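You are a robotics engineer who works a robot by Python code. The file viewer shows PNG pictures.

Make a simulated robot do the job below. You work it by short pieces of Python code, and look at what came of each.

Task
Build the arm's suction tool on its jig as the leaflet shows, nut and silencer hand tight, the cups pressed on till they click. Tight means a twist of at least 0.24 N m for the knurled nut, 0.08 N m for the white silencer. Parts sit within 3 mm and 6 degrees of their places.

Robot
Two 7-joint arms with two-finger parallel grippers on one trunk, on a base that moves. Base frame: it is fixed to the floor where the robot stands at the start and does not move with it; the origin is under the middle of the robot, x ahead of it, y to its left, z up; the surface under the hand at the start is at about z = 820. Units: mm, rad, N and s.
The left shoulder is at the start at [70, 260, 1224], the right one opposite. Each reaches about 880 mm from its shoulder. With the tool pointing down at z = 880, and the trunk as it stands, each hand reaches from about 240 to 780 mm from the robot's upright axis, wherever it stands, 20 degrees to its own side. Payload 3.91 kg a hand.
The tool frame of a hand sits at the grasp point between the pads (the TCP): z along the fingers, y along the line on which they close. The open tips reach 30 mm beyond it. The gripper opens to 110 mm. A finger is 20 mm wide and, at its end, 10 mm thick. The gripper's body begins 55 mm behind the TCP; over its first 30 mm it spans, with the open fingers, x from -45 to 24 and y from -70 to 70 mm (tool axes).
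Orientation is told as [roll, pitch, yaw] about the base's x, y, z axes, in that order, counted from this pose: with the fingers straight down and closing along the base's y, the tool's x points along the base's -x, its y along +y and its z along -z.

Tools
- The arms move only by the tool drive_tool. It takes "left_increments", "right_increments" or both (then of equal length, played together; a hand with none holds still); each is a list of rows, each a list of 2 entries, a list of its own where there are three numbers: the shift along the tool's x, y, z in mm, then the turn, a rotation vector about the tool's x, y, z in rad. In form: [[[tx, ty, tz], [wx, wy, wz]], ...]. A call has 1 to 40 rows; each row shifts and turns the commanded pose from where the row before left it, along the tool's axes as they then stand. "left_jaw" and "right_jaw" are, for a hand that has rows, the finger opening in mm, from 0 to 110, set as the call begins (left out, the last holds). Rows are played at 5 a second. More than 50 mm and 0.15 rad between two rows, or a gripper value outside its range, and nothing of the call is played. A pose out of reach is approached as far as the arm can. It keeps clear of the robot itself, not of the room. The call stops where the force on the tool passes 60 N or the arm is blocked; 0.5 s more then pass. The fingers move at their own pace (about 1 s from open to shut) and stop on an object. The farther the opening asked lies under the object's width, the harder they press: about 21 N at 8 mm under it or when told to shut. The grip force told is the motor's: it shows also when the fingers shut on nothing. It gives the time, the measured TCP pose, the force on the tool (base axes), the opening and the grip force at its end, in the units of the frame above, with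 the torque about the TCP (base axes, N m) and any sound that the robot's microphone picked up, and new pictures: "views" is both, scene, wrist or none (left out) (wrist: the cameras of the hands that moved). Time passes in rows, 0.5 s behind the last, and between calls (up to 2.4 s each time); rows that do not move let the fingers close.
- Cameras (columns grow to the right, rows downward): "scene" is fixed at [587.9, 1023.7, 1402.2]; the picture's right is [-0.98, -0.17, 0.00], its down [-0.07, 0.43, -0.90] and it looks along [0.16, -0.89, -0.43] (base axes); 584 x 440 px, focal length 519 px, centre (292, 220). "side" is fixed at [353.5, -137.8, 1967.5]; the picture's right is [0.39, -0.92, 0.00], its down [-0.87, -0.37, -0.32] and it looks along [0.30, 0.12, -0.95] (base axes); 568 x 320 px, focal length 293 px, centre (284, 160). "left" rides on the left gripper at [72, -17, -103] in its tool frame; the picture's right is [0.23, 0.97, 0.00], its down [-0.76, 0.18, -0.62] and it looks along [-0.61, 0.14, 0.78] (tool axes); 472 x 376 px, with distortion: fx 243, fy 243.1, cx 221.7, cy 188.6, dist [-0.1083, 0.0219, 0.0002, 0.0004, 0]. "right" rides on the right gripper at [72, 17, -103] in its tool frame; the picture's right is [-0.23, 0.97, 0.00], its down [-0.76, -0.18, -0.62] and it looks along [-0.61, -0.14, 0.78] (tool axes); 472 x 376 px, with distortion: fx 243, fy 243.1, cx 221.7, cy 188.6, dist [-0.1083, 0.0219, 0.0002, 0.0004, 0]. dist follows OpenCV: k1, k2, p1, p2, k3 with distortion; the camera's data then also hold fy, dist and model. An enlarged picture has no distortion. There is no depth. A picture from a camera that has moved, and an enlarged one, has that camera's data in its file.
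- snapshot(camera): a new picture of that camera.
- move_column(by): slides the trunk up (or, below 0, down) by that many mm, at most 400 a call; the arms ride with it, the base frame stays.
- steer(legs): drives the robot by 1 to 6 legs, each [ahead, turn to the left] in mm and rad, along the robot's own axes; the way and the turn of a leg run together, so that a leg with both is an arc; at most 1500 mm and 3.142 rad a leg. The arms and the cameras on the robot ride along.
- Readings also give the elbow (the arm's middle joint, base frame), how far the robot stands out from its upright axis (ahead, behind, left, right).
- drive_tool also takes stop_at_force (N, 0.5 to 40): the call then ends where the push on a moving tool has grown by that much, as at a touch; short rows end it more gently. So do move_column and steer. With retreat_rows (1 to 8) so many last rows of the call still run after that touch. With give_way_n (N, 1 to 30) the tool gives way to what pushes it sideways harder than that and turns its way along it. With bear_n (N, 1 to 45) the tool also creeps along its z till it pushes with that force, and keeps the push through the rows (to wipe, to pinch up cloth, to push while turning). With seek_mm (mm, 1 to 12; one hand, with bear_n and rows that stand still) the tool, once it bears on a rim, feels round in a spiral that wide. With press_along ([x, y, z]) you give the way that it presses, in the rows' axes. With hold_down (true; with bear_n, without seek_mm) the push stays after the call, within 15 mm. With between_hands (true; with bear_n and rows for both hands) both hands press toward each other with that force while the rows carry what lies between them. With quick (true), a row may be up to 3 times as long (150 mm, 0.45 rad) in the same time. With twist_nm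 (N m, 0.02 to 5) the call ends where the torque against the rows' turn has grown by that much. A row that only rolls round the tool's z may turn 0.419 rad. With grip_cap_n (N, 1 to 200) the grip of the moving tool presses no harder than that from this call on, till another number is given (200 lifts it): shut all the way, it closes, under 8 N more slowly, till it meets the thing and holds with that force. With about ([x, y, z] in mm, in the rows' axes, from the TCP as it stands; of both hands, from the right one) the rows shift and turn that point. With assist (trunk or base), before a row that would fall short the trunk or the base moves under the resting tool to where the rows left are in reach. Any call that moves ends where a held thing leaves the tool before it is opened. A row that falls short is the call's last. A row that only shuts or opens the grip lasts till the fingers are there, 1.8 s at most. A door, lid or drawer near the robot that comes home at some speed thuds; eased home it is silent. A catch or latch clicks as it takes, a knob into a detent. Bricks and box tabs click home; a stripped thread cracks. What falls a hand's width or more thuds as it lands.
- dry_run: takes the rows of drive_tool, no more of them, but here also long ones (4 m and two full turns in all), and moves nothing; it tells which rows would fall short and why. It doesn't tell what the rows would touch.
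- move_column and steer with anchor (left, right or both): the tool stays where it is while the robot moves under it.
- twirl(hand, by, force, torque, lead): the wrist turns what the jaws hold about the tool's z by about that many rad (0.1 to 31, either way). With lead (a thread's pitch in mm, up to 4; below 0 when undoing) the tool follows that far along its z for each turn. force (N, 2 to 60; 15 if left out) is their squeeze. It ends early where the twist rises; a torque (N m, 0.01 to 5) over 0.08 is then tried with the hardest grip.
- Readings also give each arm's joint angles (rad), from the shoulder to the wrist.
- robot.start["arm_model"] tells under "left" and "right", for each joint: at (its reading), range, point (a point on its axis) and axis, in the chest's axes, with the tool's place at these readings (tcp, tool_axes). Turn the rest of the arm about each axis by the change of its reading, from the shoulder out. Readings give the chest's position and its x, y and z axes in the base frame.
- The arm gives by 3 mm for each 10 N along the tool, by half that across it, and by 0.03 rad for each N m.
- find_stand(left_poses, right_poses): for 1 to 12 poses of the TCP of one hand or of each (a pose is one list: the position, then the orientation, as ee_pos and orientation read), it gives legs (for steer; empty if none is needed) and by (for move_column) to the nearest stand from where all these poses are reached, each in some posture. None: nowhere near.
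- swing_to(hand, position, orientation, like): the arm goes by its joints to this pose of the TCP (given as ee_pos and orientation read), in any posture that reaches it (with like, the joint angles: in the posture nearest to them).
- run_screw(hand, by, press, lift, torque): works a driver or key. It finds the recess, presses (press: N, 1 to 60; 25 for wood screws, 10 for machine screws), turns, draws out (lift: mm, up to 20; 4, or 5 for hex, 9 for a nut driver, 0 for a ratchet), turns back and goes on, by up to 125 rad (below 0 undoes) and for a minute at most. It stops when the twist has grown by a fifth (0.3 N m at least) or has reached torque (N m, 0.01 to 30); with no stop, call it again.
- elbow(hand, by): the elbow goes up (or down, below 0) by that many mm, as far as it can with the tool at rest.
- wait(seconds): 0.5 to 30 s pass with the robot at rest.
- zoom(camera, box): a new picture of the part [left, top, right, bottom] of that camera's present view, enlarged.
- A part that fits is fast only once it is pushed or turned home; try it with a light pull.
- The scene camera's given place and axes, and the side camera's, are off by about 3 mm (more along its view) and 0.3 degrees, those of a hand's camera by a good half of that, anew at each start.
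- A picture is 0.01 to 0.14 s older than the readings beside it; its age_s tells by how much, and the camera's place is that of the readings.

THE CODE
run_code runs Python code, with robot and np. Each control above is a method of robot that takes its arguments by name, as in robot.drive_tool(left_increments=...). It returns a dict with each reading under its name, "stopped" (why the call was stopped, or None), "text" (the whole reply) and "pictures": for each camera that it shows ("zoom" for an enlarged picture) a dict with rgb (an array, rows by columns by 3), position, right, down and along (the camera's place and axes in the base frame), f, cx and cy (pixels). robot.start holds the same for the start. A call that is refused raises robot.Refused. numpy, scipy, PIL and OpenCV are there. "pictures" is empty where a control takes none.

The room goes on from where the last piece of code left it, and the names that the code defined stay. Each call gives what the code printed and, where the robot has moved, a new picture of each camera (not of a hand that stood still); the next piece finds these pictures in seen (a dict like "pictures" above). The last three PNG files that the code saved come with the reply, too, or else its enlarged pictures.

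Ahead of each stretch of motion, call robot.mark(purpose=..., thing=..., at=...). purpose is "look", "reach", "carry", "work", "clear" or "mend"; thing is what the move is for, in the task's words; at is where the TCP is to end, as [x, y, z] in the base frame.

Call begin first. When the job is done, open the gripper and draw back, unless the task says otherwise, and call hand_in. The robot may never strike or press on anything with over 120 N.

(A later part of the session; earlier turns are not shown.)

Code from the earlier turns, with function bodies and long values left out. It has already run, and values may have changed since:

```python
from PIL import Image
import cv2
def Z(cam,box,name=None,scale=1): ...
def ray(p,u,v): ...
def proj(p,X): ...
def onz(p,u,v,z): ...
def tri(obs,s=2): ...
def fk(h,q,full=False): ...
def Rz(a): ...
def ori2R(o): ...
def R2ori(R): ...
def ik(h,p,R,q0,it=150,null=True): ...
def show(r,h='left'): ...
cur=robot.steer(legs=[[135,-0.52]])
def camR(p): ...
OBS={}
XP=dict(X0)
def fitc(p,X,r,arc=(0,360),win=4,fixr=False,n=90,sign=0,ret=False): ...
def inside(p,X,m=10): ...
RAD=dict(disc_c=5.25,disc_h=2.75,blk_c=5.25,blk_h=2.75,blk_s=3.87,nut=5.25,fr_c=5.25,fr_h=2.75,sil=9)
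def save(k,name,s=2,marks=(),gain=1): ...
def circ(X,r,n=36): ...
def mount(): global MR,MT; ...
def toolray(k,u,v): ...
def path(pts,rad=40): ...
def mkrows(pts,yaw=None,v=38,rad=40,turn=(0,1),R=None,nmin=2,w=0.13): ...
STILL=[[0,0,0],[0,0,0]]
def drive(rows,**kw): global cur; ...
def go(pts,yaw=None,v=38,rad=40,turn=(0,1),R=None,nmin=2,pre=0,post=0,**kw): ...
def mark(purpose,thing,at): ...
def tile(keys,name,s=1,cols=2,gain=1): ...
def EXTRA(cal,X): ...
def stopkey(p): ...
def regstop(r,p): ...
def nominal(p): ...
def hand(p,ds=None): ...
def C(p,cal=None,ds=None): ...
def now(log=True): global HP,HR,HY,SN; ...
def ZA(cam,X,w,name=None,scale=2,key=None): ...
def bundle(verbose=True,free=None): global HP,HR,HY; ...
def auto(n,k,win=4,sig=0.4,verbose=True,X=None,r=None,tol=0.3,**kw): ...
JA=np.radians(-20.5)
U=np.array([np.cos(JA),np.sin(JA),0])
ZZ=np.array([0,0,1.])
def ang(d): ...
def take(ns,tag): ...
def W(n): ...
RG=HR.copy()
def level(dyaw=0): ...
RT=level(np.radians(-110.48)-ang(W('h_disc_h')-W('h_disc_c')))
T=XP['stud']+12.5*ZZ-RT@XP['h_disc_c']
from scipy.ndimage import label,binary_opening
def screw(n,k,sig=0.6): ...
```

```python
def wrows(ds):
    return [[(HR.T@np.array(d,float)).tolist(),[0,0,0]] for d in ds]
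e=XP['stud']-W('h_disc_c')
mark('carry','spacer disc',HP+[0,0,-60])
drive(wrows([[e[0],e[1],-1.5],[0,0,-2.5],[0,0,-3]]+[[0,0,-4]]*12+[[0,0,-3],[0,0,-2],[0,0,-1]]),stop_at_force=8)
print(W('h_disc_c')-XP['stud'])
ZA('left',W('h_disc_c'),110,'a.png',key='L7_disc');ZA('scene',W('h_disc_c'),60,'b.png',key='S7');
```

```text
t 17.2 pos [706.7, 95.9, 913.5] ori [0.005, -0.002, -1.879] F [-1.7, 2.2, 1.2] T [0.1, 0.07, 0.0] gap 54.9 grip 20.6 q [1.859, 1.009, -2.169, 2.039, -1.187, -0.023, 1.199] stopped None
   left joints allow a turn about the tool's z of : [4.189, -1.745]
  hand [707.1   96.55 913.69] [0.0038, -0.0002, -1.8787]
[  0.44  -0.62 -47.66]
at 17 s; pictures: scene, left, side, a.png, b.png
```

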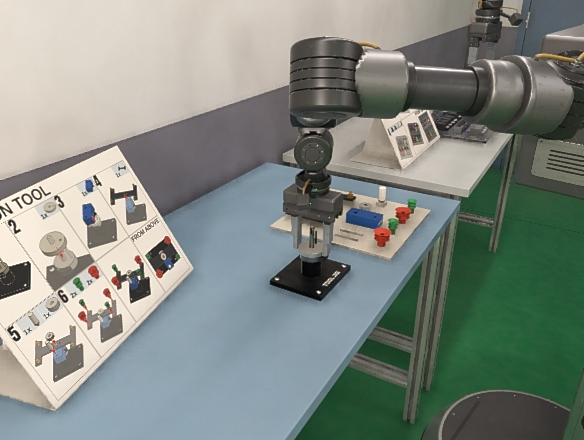

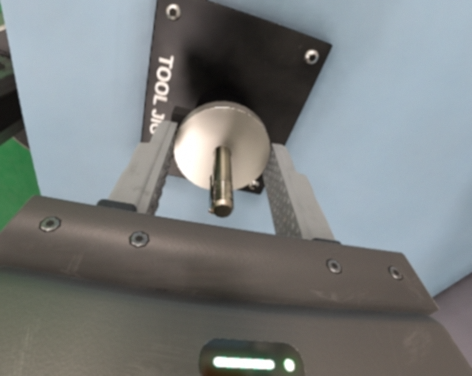

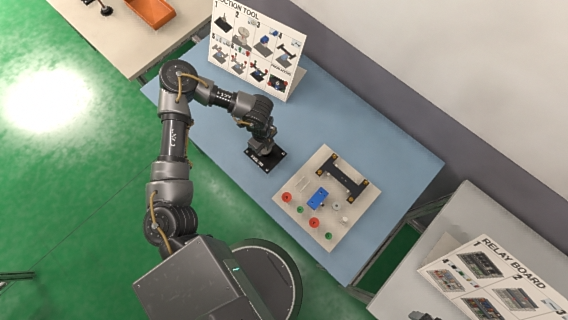

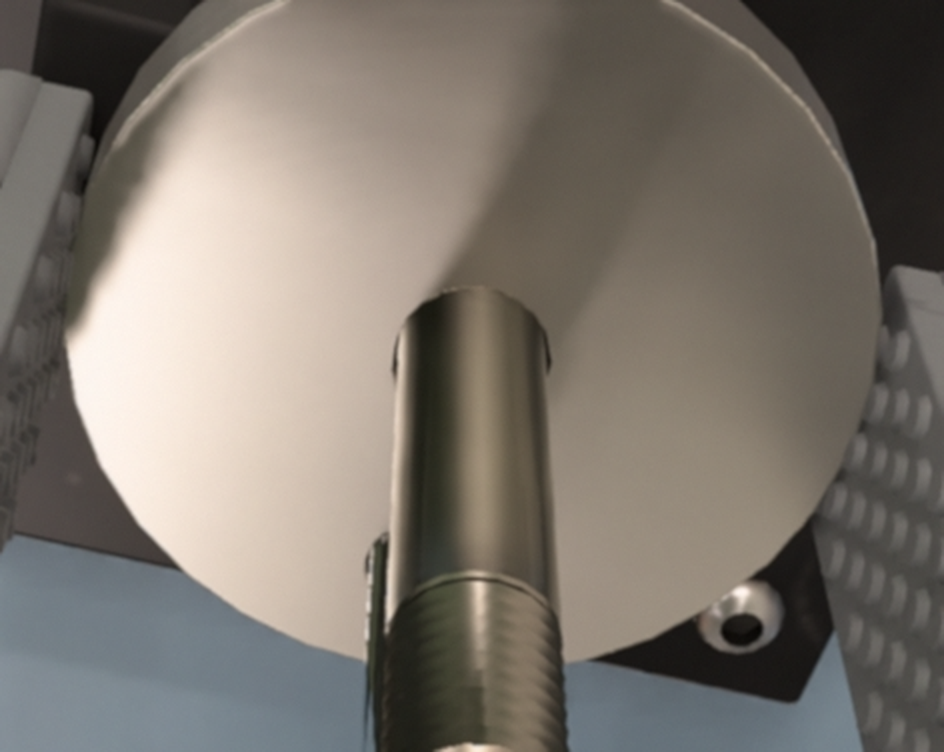

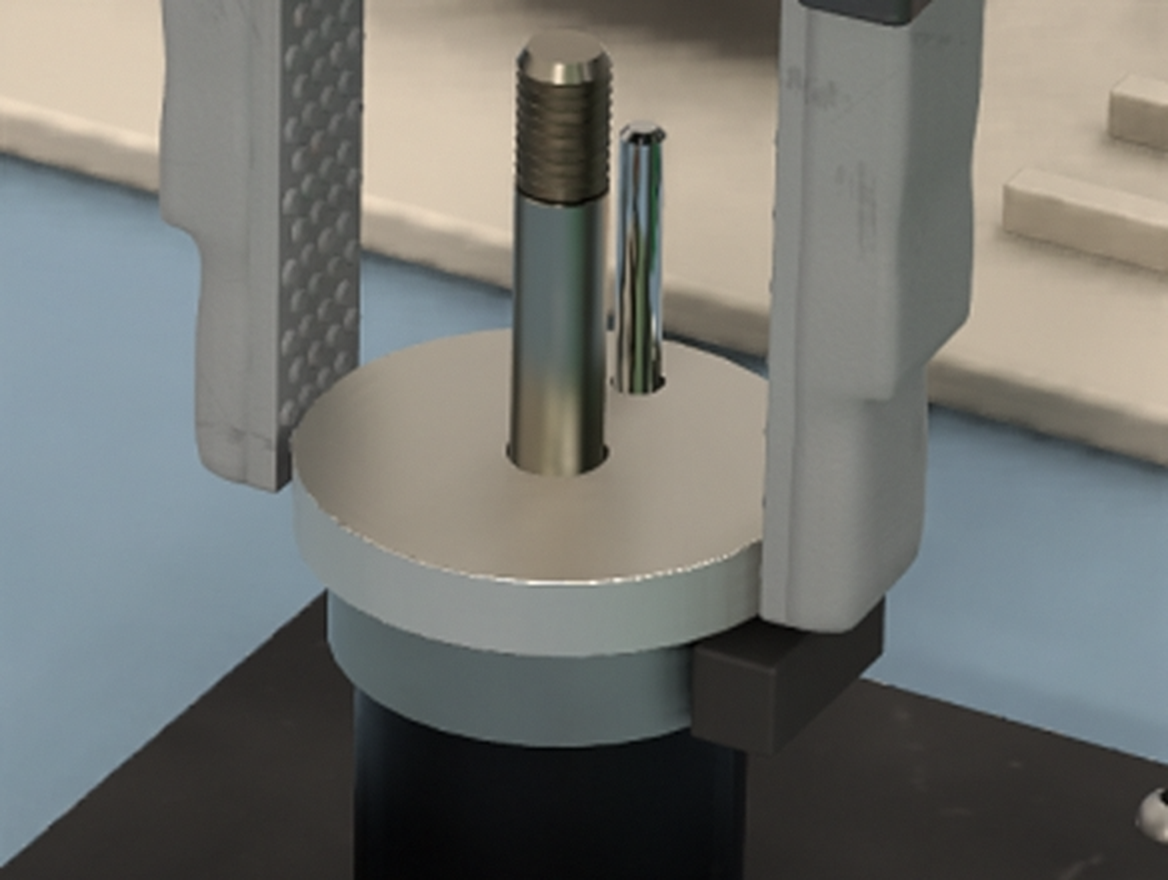

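```python
def rect(k,X,hu,hv,s=6,yaw=JA,grid=10,gain=1):
    u=np.array([np.cos(yaw),np.sin(yaw),0]);v=np.array([-np.sin(yaw),np.cos(yaw),0])
    a_=hu-(np.arange(2*hu*s)+.5)/s;b_=hv-(np.arange(2*hv*s)+.5)/s
    G=np.array(X)+a_[:,None,None]*u+b_[None,:,None]*v;p=C(k);q=(proj(p,G)-.5).astype(np.float32)
    im=cv2.remap(p['rgb'],q[...,0],q[...,1],cv2.INTER_CUBIC);im=(255*(im/255.)**(1/gain)).astype(np.uint8)
    for i in range(-(hu//grid)*grid,hu+1,grid):
        for j in range(-(hv//grid)*grid,hv+1,grid): cv2.circle(im,((hv-j)*s,(hu-i)*s),1 if i or j else 3,(255,255,0),-1)
    return im
for n in('j2','j3','j4'): ZA('left',XP[n],78,key='L7_'+n);screw(n,'L7_'+n)
ZA('left',XP['stud'],78,key='L7_stud');auto('stud','L7_stud',win=8)
bundle(['stud','blk_c','blk_s','blk_h','fr_c','fr_h'])
BA=ang(XP['blk_c']-XP['blk_s']);print(np.degrees(BA))
Image.fromarray(np.hstack([rect(k,XP['blk_c'],100,50,5,BA) for k in('D_blk','L_tray')])).save('a.png')
Image.fromarray(rect('D_fr_c',XP['fr_c'],70,100,6,gain=1.3)).save('b.png')
```

```text
j2 L7_j2 no blob
j3 L7_j3 [ 0.43 -0.51  0.  ] size 1.06 True
j4 L7_j4 [ 0.77 -0.27  0.  ] size 1.00 True
stud L7_stud [ 0.48 -0.38  0.  ] r 3.94 res 0.21 ok 0.99 True
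left [ 0.55  0.22  3.18 -2.91 -1.93  0.54] +- [0.28 0.33 0.41 1.   0.87 0.8 ]
left [ 712.1  171.5 1018.9] [-0.78 -0.28 -0.1  -2.13 -0.22 -0.73] prior [-0.4  -0.65 -0.19 -2.08 -0.55 -0.25] +- [0.3  0.33 0.31 0.78 0.74 0.81]
blk_c [ 632.29 -171.84  855.94] +- [0.35 0.34 0.32]
blk_h [ 626.39 -188.84  855.93] +- [0.36 0.35 0.33]
blk_s [ 583.2  -154.79  855.95] +- [0.36 0.35 0.33]
fr_c [ 723.25 -228.94  848.04] +- [0.41 0.43 0.38]
fr_h [ 716.98 -245.92  848.03] +- [0.41 0.42 0.39]
stud [706.39  97.2  941.89] +- [0.32 0.34 0.21]
rms 0.51 [] fing 1.8
hand [706.71  96.92 913.77] [0.0035, -0.0003, -1.8792]
-19.153925306830608
at 17 s; pictures: a.png, b.png
```

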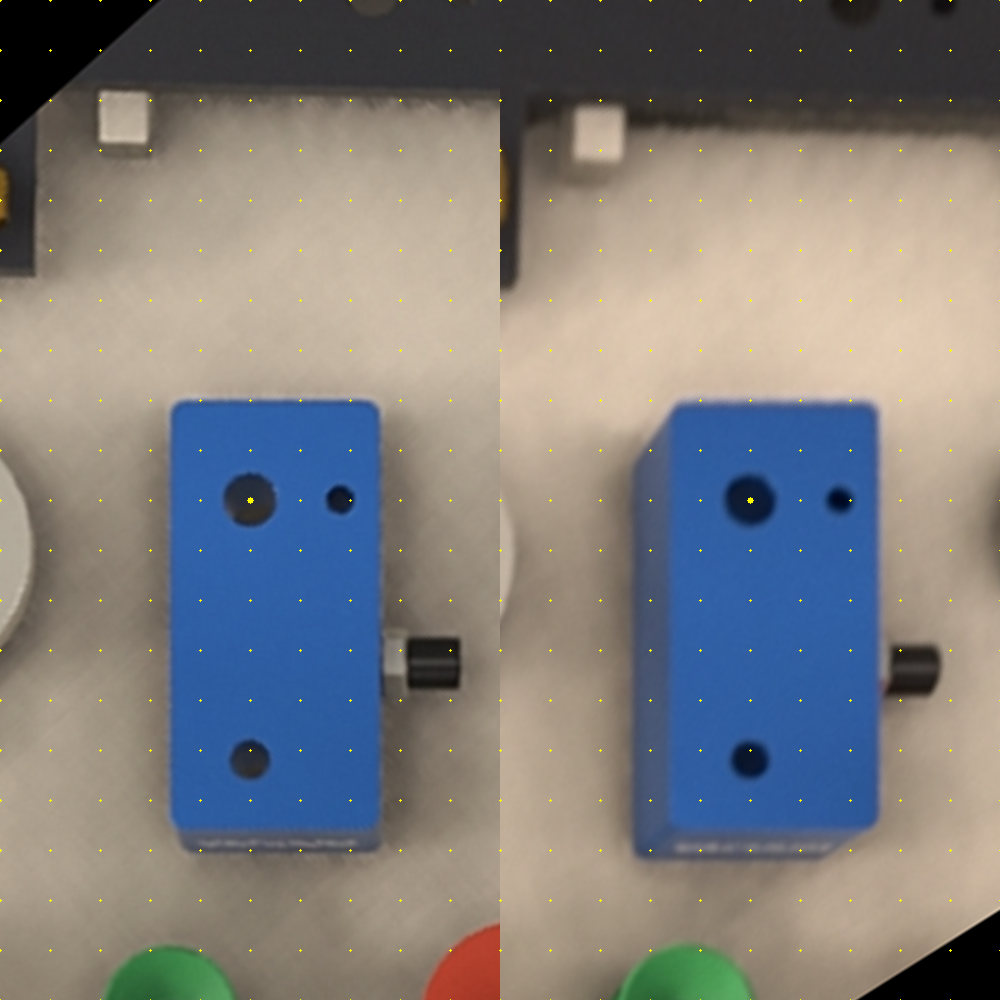

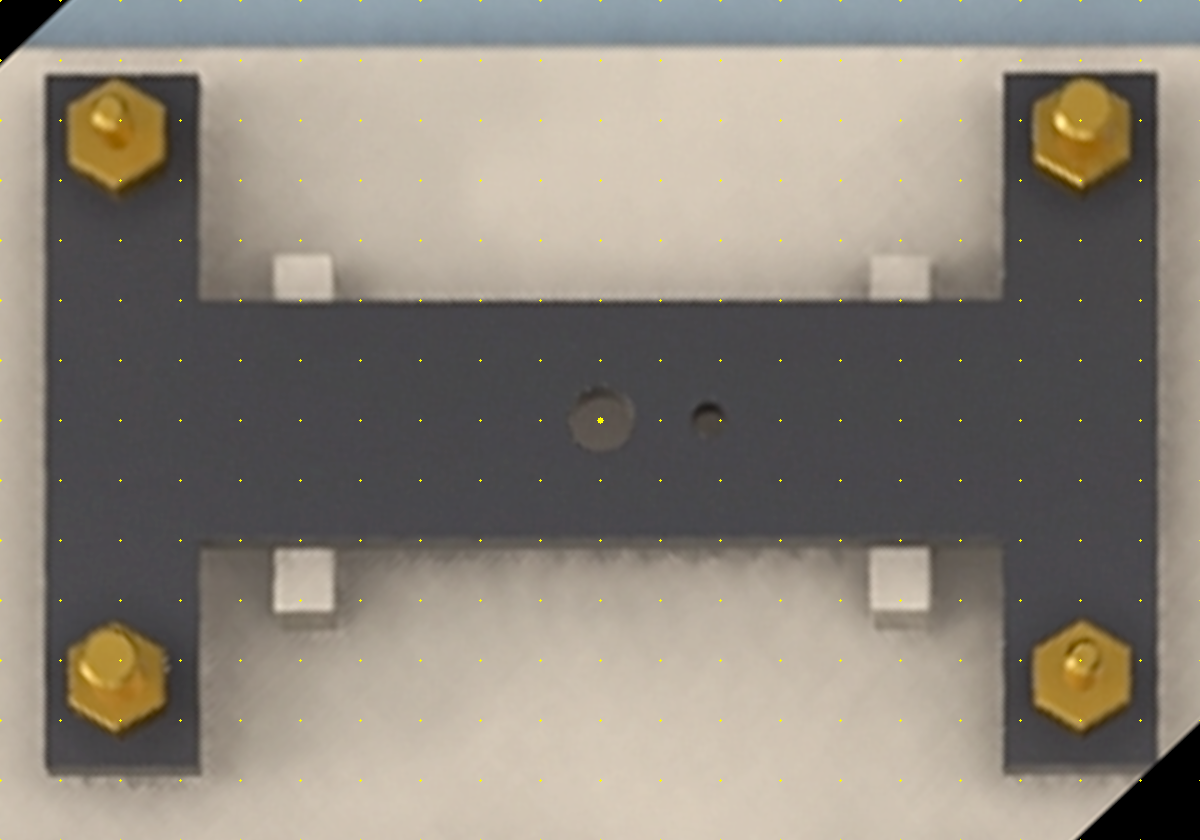

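```python
def uv_(a): return np.array([np.cos(a),np.sin(a),0]),np.array([-np.sin(a),np.cos(a),0])
bu,bv=uv_(BA)
T=XP['blk_c']-23*bu-3*bv+8*ZZ
mark('clear','spacer disc',HP)
drive([STILL],left_jaw=70)
mark('reach','blue vacuum block',T)
go([HP+[0,0,55],T+[0,0,85],T],yaw=BA-np.pi/2,rad=[45,45],left_jaw=101);print(T)
for n in('blk_c','blk_s'): ZA('left',XP[n]-8*bv,78,key='L8_'+n)
for n,k in(('blk_c','L8_blk_c'),('blk_h','L8_blk_c'),('blk_s','L8_blk_s')): auto(n,k,win=12)
bundle(['blk_c']);print(HR.T@(XP['blk_c']-23*bu-3*bv+8*ZZ-HP),HY-(BA-np.pi/2))
```

```text
t 18.0 pos [706.5, 96.7, 914.1] ori [0.005, -0.002, -1.879] F [0.2, 0.2, 0.4] T [-0.02, 0.01, 0.06] gap 70.2 grip 0.0 q [1.855, 1.009, -2.171, 2.037, -1.185, -0.024, 1.197] stopped None
   left_mean force : [-0.37, 0.96, 0.46]
   right_mean force : [-0.31, 0.03, 0.09]
   left joints allow a turn about the tool's z of : [4.189, -1.745]
  hand [706.63  96.43 913.57] [0.004, -0.0013, -1.878]
t 21.3 pos [608.7, -166.6, 864.4] ori [-0.004, 0.003, -1.902] F [0.5, -0.2, 1.1] T [0.01, 0.0, -0.01] gap 100.7 grip 0.1 q [1.635, 0.264, -2.046, 1.791, -1.112, -0.031, 1.698] stopped None
   left joints allow a turn about the tool's z of : [4.887, -1.396]
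  hand [ 609.29 -166.93  863.4 ] [-0.004, 0.0027, -1.9016]
[ 609.58 -167.13  863.94]
blk_c L8_blk_c [0.47 0.06 0.  ] r 5.35 res 0.21 ok 1.00 True
blk_h L8_blk_c [0.5  0.01 0.  ] r 2.85 res 0.20 ok 1.00 True
blk_s L8_blk_s [0.35 0.03 0.  ] r 4.03 res 0.40 ok 1.00 True
left [ 0.53  0.2   3.3  -2.91 -1.82  0.53] +- [0.27 0.32 0.38 0.98 0.84 0.78]
left [616.8 -93.4 967.6] [-0.91  0.21  0.83  0.21 -0.19 -0.73] prior [-0.59  0.33  1.    0.26 -0.08 -0.41] +- [0.31 0.32 0.29 0.89 0.87 0.8 ]
blk_c [ 632.39 -171.82  855.92] +- [0.32 0.31 0.31]
rms 0.50 [] fing 1.8
hand [ 608.97 -167.06  863.23] [-0.0039, 0.0027, -1.9019]
[ 0.19  0.68 -0.69] 0.0031793184575628075
at 21 s; pictures: scene, left, side, 182_zoom.png, 184_zoom.png
```

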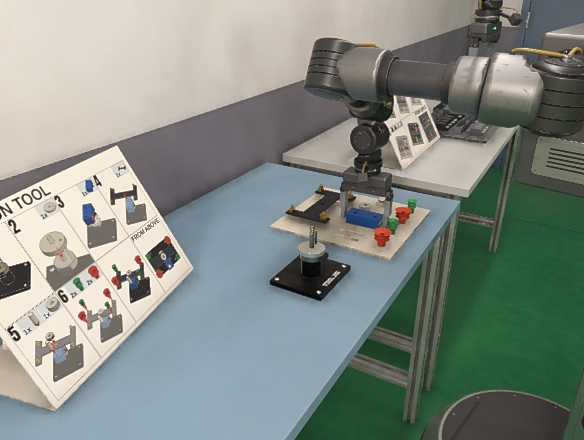

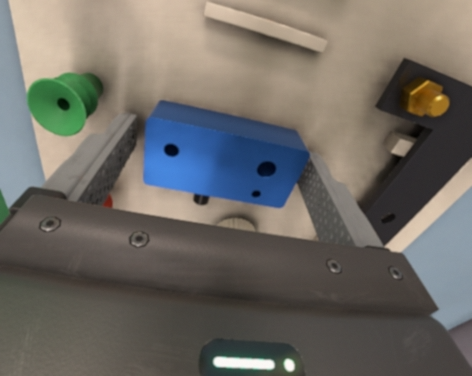

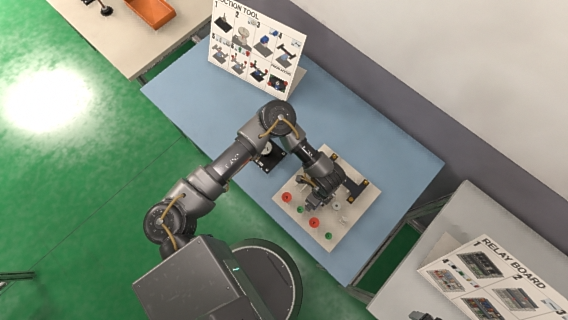

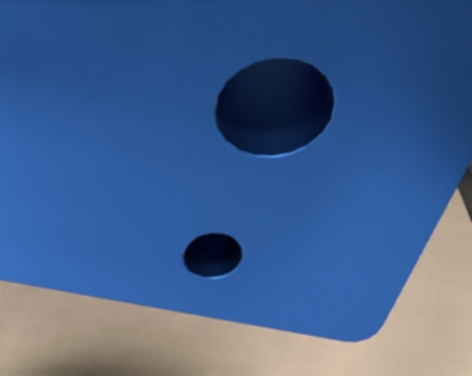

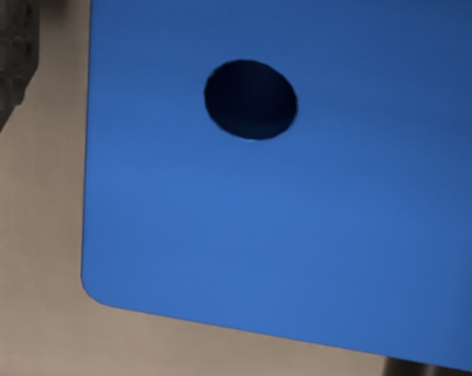

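```python
go([HP+HR@[0,0.6,0]],yaw=BA-np.pi/2,nmin=1,post=2,left_jaw=74)
assert 82<cur['left_finger_gap']<89
take(['blk_c','blk_h','blk_s'],'');RG=HR.copy();print(XP['h_blk_c'])
RT=level(np.radians(-20.48)-BA)
T=XP['stud']+(26+4.5)*ZZ-RT@XP['h_blk_c']
mark('carry','blue vacuum block',T)
go([HP+[0,0,105],T+[0,0,25],T],R=RT,rad=[70,22],post=1);print(T,R2ori(RT).tolist())
def look(tag,held,scene=None,fixed=(),w=60,win=8):
    for n in('j1','j2','j3','j4'):
        x=HR.T@(XP[n]-HP)-[72,-17,-103]
        if -0.72<x[0]/x[2]<0.05 and abs(x[1]/x[2])<0.7: ZA('left',XP[n],78,key=f'L{tag}_{n}');screw(n,f'L{tag}_{n}')
    for n in list(held)+list(fixed): ZA('left',W(n),78 if RAD[n]<10 else 120,key=f'L{tag}_{n}');auto(n,f'L{tag}_{n}',win=win)
    for n in (held if scene is None else scene): ZA('scene',W(n),w,key=f'S{tag}_{n}');auto(n,f'S{tag}_{n}',win=6,sig=0.3)
hb=['h_blk_c','h_blk_h','h_blk_s']
look(9,hb,win=12)
bundle(hb+['stud']);print(W('h_blk_c')-XP['stud'],W('h_blk_h')-XP['pin'],W('h_blk_c')-W('h_blk_s'),np.degrees(ang(W('h_blk_c')-W('h_blk_s'))))
save('S9_h_blk_c','a.png',marks=[XP['stud']+np.arange(-40,35,3)[:,None]*ZZ,XP['pin']+np.arange(-25,50,3)[:,None]*ZZ])
```

```text
t 22.0 pos [609.2, -166.7, 863.6] ori [0.002, -0.006, -1.912] F [-0.5, 1.2, 0.8] T [-0.07, -0.09, 0.01] gap 86.1 grip 21.2 q [1.635, 0.271, -2.046, 1.794, -1.107, -0.038, 1.686] stopped None
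   left_mean force : [0.14, -0.24, 0.7]
   right_mean force : [-0.42, -0.05, -0.28]
   left joints allow a turn about the tool's z of : [4.887, -1.396]
  hand [ 609.86 -166.36  863.7 ] [0.0011, -0.0048, -1.9124]
[ 2.45 23.05  7.8 ]
t 25.1 pos [681.1, 102.4, 981.5] ori [0.006, 0.0, -1.93] F [0.1, 0.8, -2.0] T [-0.02, -0.02, -0.02] gap 86.1 grip 20.9 q [2.066, 1.044, -2.183, 2.201, -1.286, 0.086, 1.262] stopped None
   left joints allow a turn about the tool's z of : [4.189, -1.745]
  hand [681.5  102.68 980.34] [0.0066, 0.0006, -1.9308]
[684.02 103.14 980.15] [0.0010728994286317572, -0.00483281179175421, -1.9355219618343256]
j1 L9_j1 no blob
j2 L9_j2 [0.73 0.23 0.  ] size 0.31 False
j3 L9_j3 [-0.7 -0.5  0. ] size 1.04 True
j4 L9_j4 no blob
h_blk_c L9_h_blk_c [-0.38  0.3   0.  ] r 5.36 res 0.30 ok 1.00 True
h_blk_h L9_h_blk_h [-0.44  0.25  0.  ] r 2.85 res 0.20 ok 1.00 True
h_blk_s L9_h_blk_s [-0.44  0.4   0.  ] r 4.03 res 0.40 ok 1.00 True
h_blk_c S9_h_blk_c [0.46 0.5  0.  ] r 5.29 res 0.15 ok 1.00 True
h_blk_h S9_h_blk_h [0.41 0.58 0.  ] r 2.81 res 0.18 ok 1.00 True
h_blk_s S9_h_blk_s [0.54 0.59 0.  ] r 3.88 res 0.11 ok 1.00 True
left [ 0.52  0.14  3.33 -2.88 -1.75  0.45] +- [0.27 0.32 0.37 0.96 0.83 0.77]
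left [ 690.   177.1 1084.1] [ 0.27  0.08  1.02 -0.33  0.97  0.9 ] prior [-0.4  -0.28  1.16 -0.39  0.81  0.81] +- [0.27 0.32 0.29 0.88 0.73 0.86]
h_blk_c [ 2.91 22.42  7.42] +- [0.31 0.25 0.37]
h_blk_h [-15.11  22.56   7.56] +- [0.35 0.26 0.4 ]
h_blk_s [  2.55 -29.42   7.39] +- [0.3  0.24 0.34]
stud [706.28  97.14 941.85] +- [0.3  0.31 0.21]
rms 0.48 [] fing 1.8
hand [682.16 103.03 980.2 ] [0.0065, 0.0006, -1.9307]
[-2.07  0.71 31.08] [-2.    0.63 47.9 ] [ 48.64 -17.92   0.31] -20.228448521227786
at 25 s; pictures: scene, left, side, a.png
```

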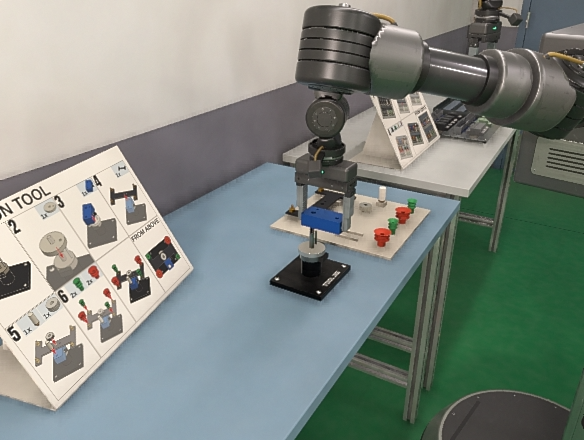

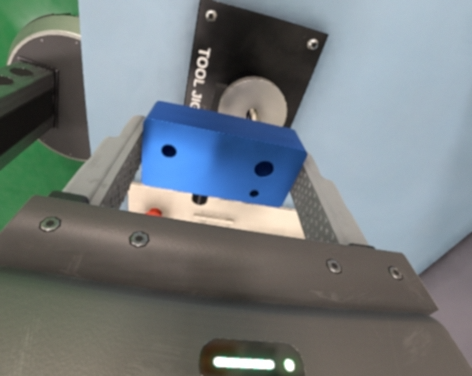

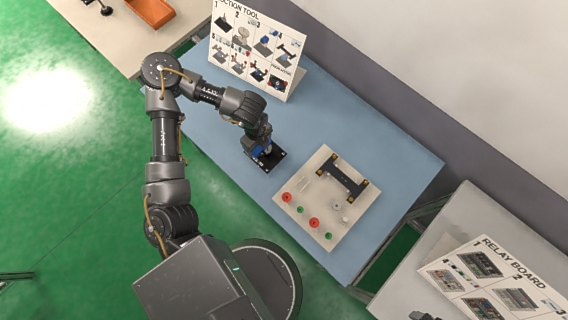

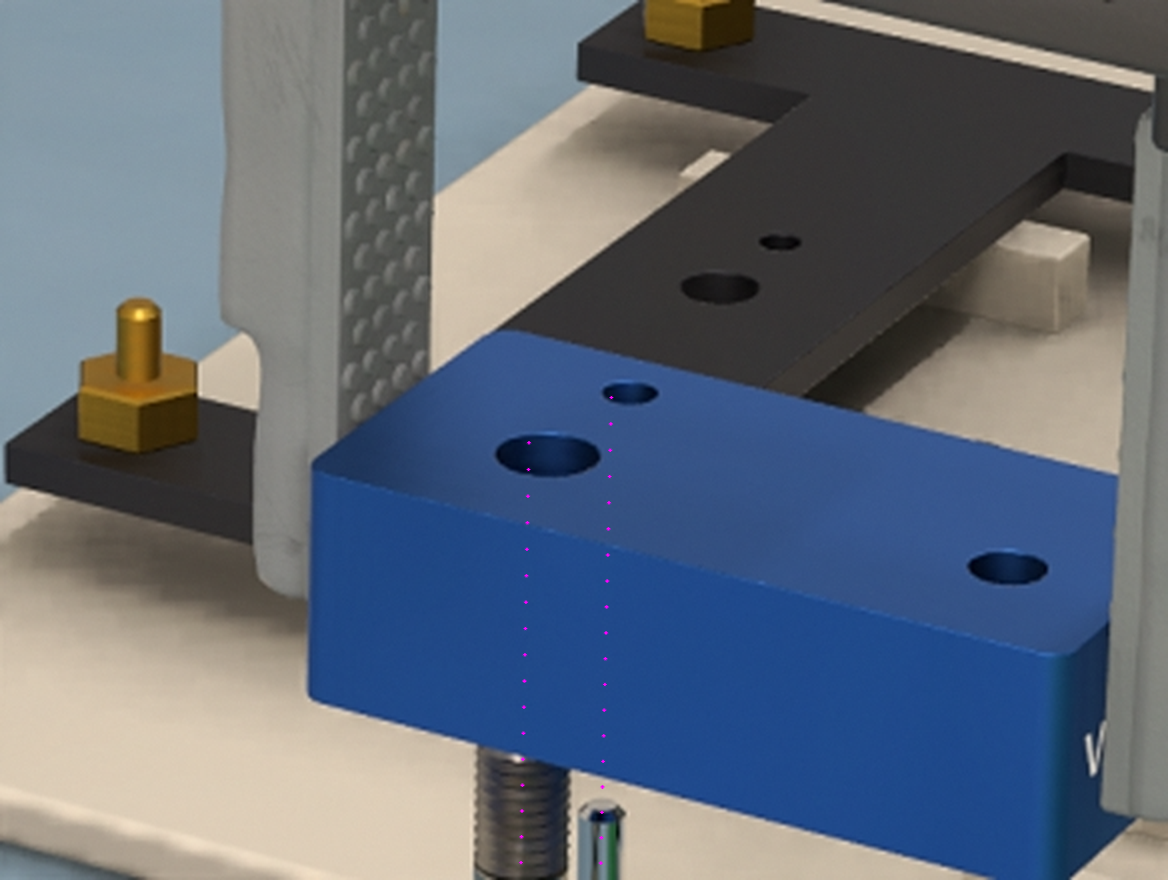

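```python
e=XP['stud']-W('h_blk_c')-[0.1,0.1,0]
dz=W('h_blk_c')[2]-(XP['stud'][2]-47.5+26);print(dz)
mark('carry','blue vacuum block',HP+[e[0],e[1],-dz])
drive(wrows([[e[0]*.7,e[1]*.7,-1],[e[0]*.3,e[1]*.3,-2],[0,0,-2.5],[0,0,-3]]+[[0,0,-4]]*10+[[0,0,-3],[0,0,-(dz+0.6-51.5)]]),stop_at_force=8)
print(W('h_blk_c')-XP['stud'])
ZA('left',W('h_blk_c'),110,'a.png',key='L10');ZA('scene',W('h_blk_c')-20*U-10*ZZ,70,'b.png',key='S10');
```

```text
52.57776109676297
t 27.4 pos [683.9, 102.9, 958.5] ori [0.003, -0.001, -1.93] F [-0.5, -0.8, -2.6] T [0.04, 0.06, 0.0] gap 86.1 grip 20.5 q [2.0, 1.038, -2.187, 2.171, -1.253, 0.04, 1.241] stopped stopped in row 9 (left hand): the force on the tool changed by as much as was asked; the commanded pose now lies on the row's line, as far along as the tool got
   left joints allow a turn about the tool's z of : [4.189, -1.745]
   stopped in row 9 (left hand) : the force on the tool changed by as much as was asked; the commanded pose now lies on the row's line, as far along as the tool got
  hand [684.35 102.47 958.51] [0.0018, 0.0004, -1.9299]
[0.09 0.17 9.29]
at 27 s; pictures: scene, left, side, a.png, b.png
```

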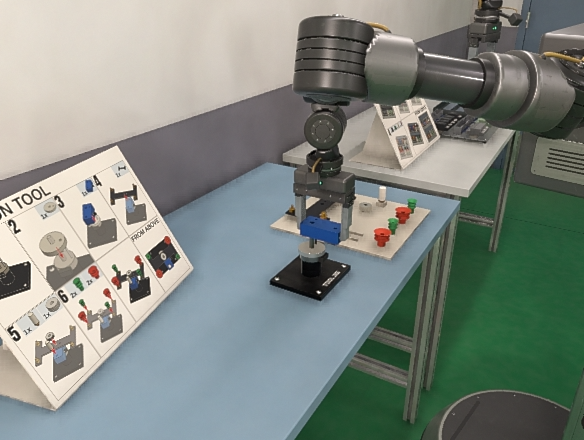

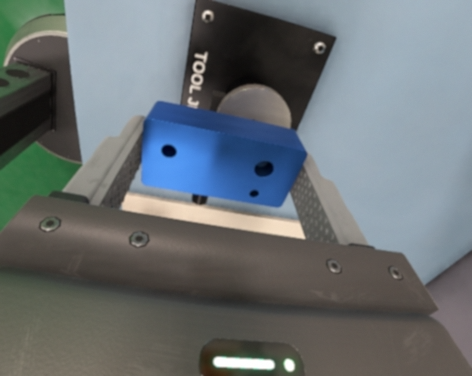

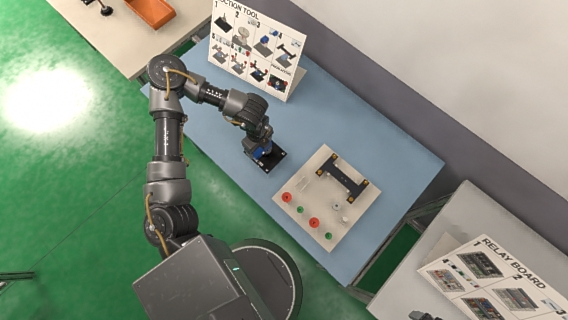

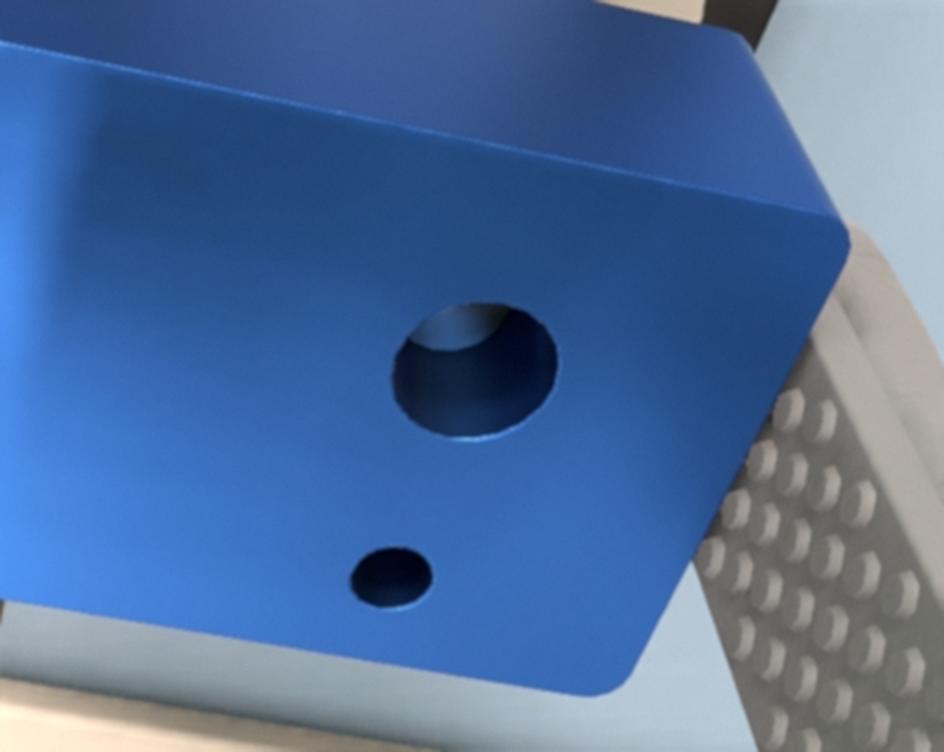

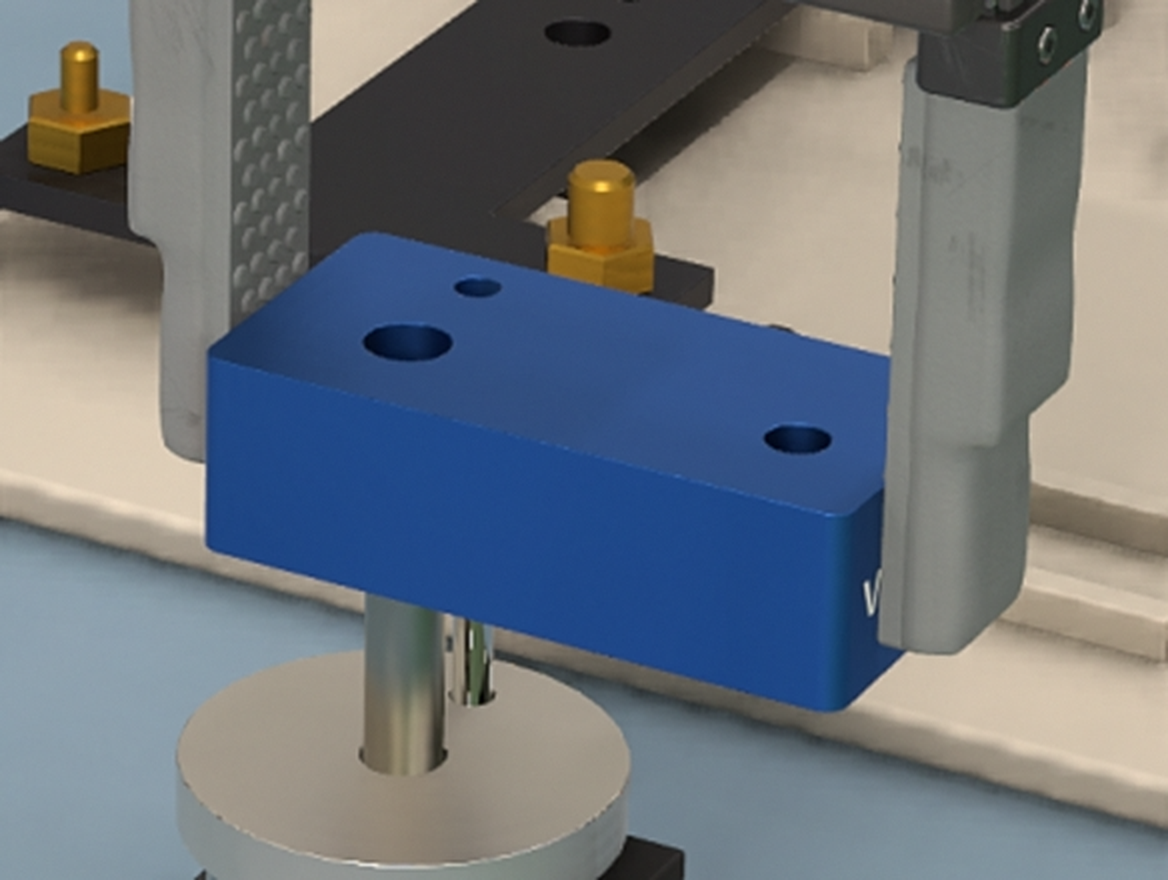

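```python
look(10,hb,win=6)
bundle(hb+['stud','pin']);print(W('h_blk_c')-XP['stud'],W('h_blk_h')-XP['pin'],W('h_blk_c')-W('h_blk_s'),np.degrees(ang(W('h_blk_c')-W('h_blk_s'))))
save('L10_h_blk_c','a.png',marks=[circ(XP['stud'],3.95),circ(W('h_blk_c'),5.35)],gain=1.6)
save('S10_h_blk_c','b.png',marks=[XP['stud']+np.arange(-40,35,3)[:,None]*ZZ,XP['pin']+np.arange(-25,50,3)[:,None]*ZZ])
save('L10_j2','c.png',marks=[circ(XP['j2'],2.3)])
```

```text
j1 L10_j1 no blob
j2 L10_j2 [ 0.02 -0.19  0.  ] size 1.05 True
j3 L10_j3 [ 0.26 -0.11  0.  ] size 1.05 True
j4 L10_j4 no blob
h_blk_c L10_h_blk_c [-0.03  0.02  0.  ] r 5.34 res 0.38 ok 1.00 True
h_blk_h L10_h_blk_h [0.03 0.02 0.  ] r 2.83 res 0.20 ok 1.00 True
h_blk_s L10_h_blk_s [-0.01  0.03  0.  ] r 4.01 res 0.40 ok 1.00 True
h_blk_c S10_h_blk_c [0.03 1.35 0.  ] r 5.28 res 0.18 ok 1.00 True
h_blk_h S10_h_blk_h [0.   1.34 0.  ] r 2.77 res 0.17 ok 1.00 True
h_blk_s S10_h_blk_s [0.12 1.23 0.  ] r 3.89 res 0.21 ok 1.00 True
left [ 0.52  0.07  3.39 -3.01 -1.78  0.48] +- [0.27 0.31 0.36 0.95 0.83 0.76]
left [ 693.4  175.9 1063.6] [-0.32  0.53 -0.48 -1.9   0.4  -0.32] prior [-0.45  0.43 -0.01 -1.73 -0.6  -0.06] +- [0.24 0.27 0.24 0.86 0.67 0.75]
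h_blk_c [ 2.91 22.41  7.5 ] +- [0.29 0.24 0.32]
h_blk_h [-15.12  22.57   7.66] +- [0.31 0.24 0.34]
h_blk_s [  2.58 -29.43   7.45] +- [0.28 0.24 0.3 ]
pin [699.97  80.26 924.88] +- [0.28 0.3  0.21]
stud [706.25  97.1  941.86] +- [0.29 0.3  0.2 ]
rms 0.48 [] fing 1.8
hand [684.48 102.56 958.04] [0.001, -0.0001, -1.9302]
[0.24 0.3  8.7 ] [ 0.33  0.21 25.52] [ 48.64 -17.92  -0.  ] -20.22576981359101
at 27 s; pictures: a.png, b.png, c.png
```

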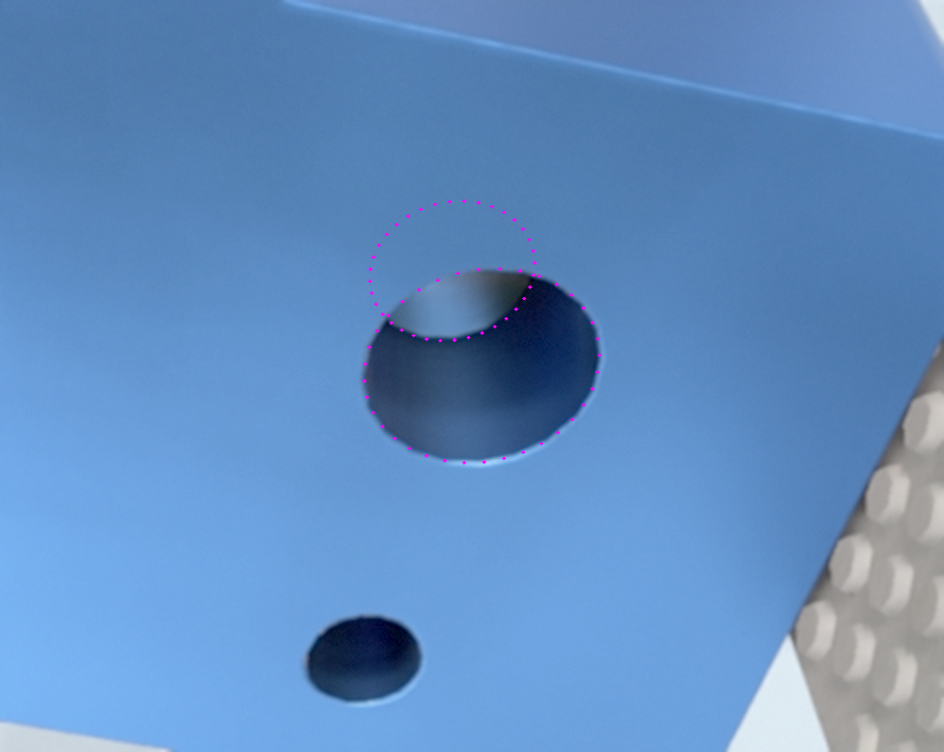

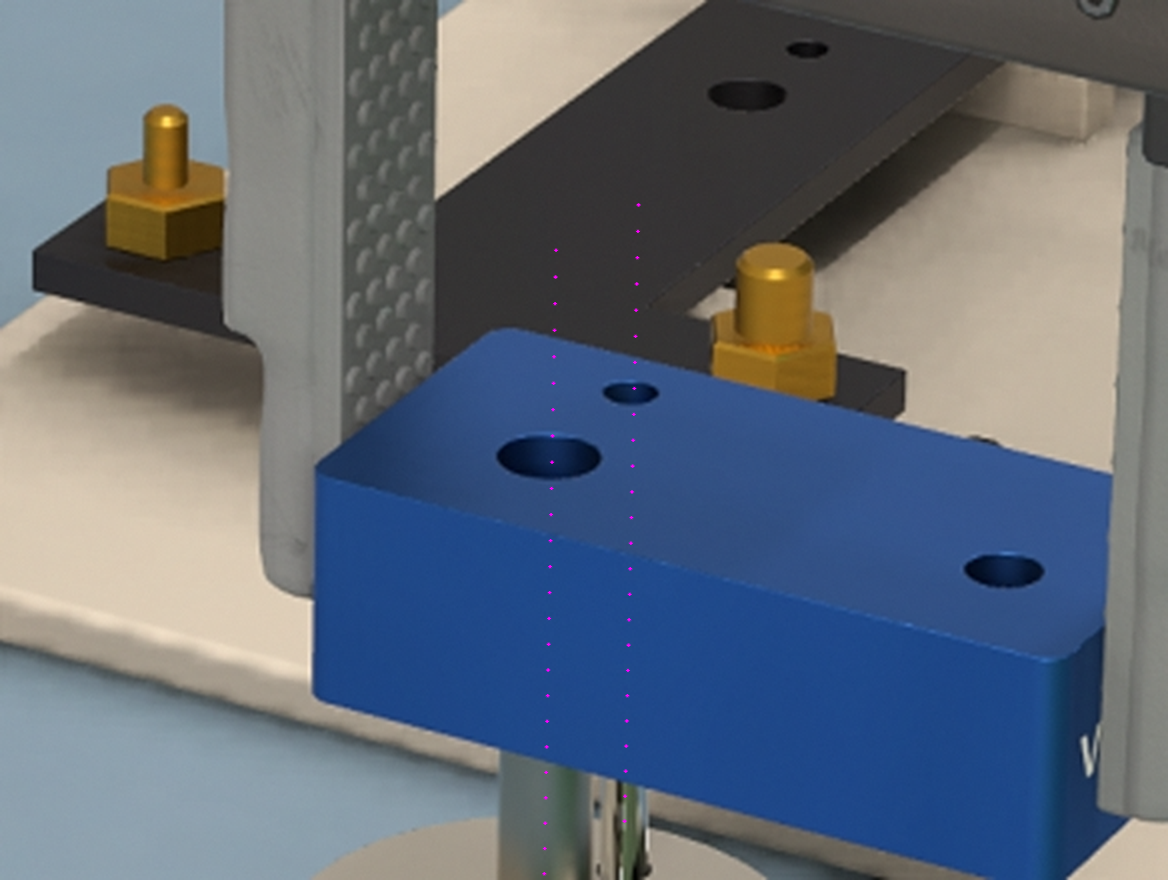

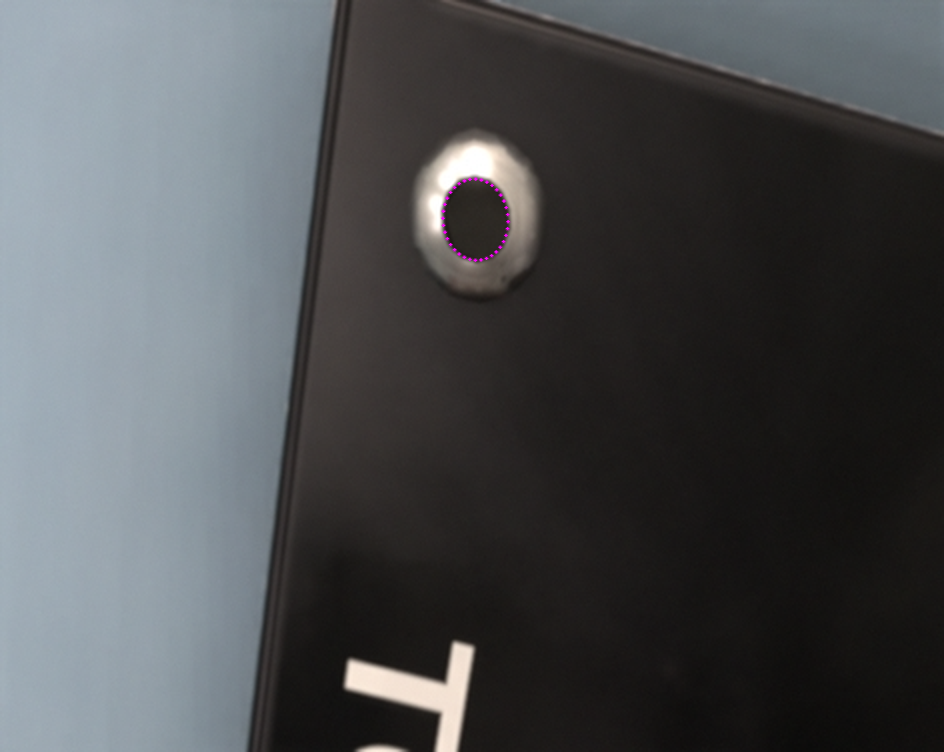

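```python
dz=W('h_blk_c')[2]-(XP['stud'][2]-47.5+26);print(dz)
mark('carry','blue vacuum block',HP+[0,0,-dz])
drive(wrows([[-0.4,-0.35,-0.4],[0,0,-1.2],[0,0,-2],[0,0,-3]]+[[0,0,-4]]*5+[[0,0,-2.5],[0,0,-(dz+0.5-29.1)]]),stop_at_force=12)
print(W('h_blk_c')-XP['stud'])
ZA('left',W('h_blk_c'),110,'a.png',key='L11');ZA('scene',W('h_blk_c')-20*U-10*ZZ,70,'b.png',key='S11');
```

```text
30.197198271947855
t 30.2 pos [684.9, 103.1, 928.9] ori [0.0, 0.002, -1.932] F [-3.3, 4.0, -2.1] T [0.06, 0.06, -0.02] gap 86.1 grip 21.0 q [1.913, 1.03, -2.196, 2.142, -1.203, -0.028, 1.218] stopped None
   left joints allow a turn about the tool's z of : [4.189, -1.745]
  hand [684.84 102.5  928.26] [0.001, 0.002, -1.9313]
[  0.6    0.24 -21.07]
at 30 s; pictures: scene, left, side, a.png, b.png
```

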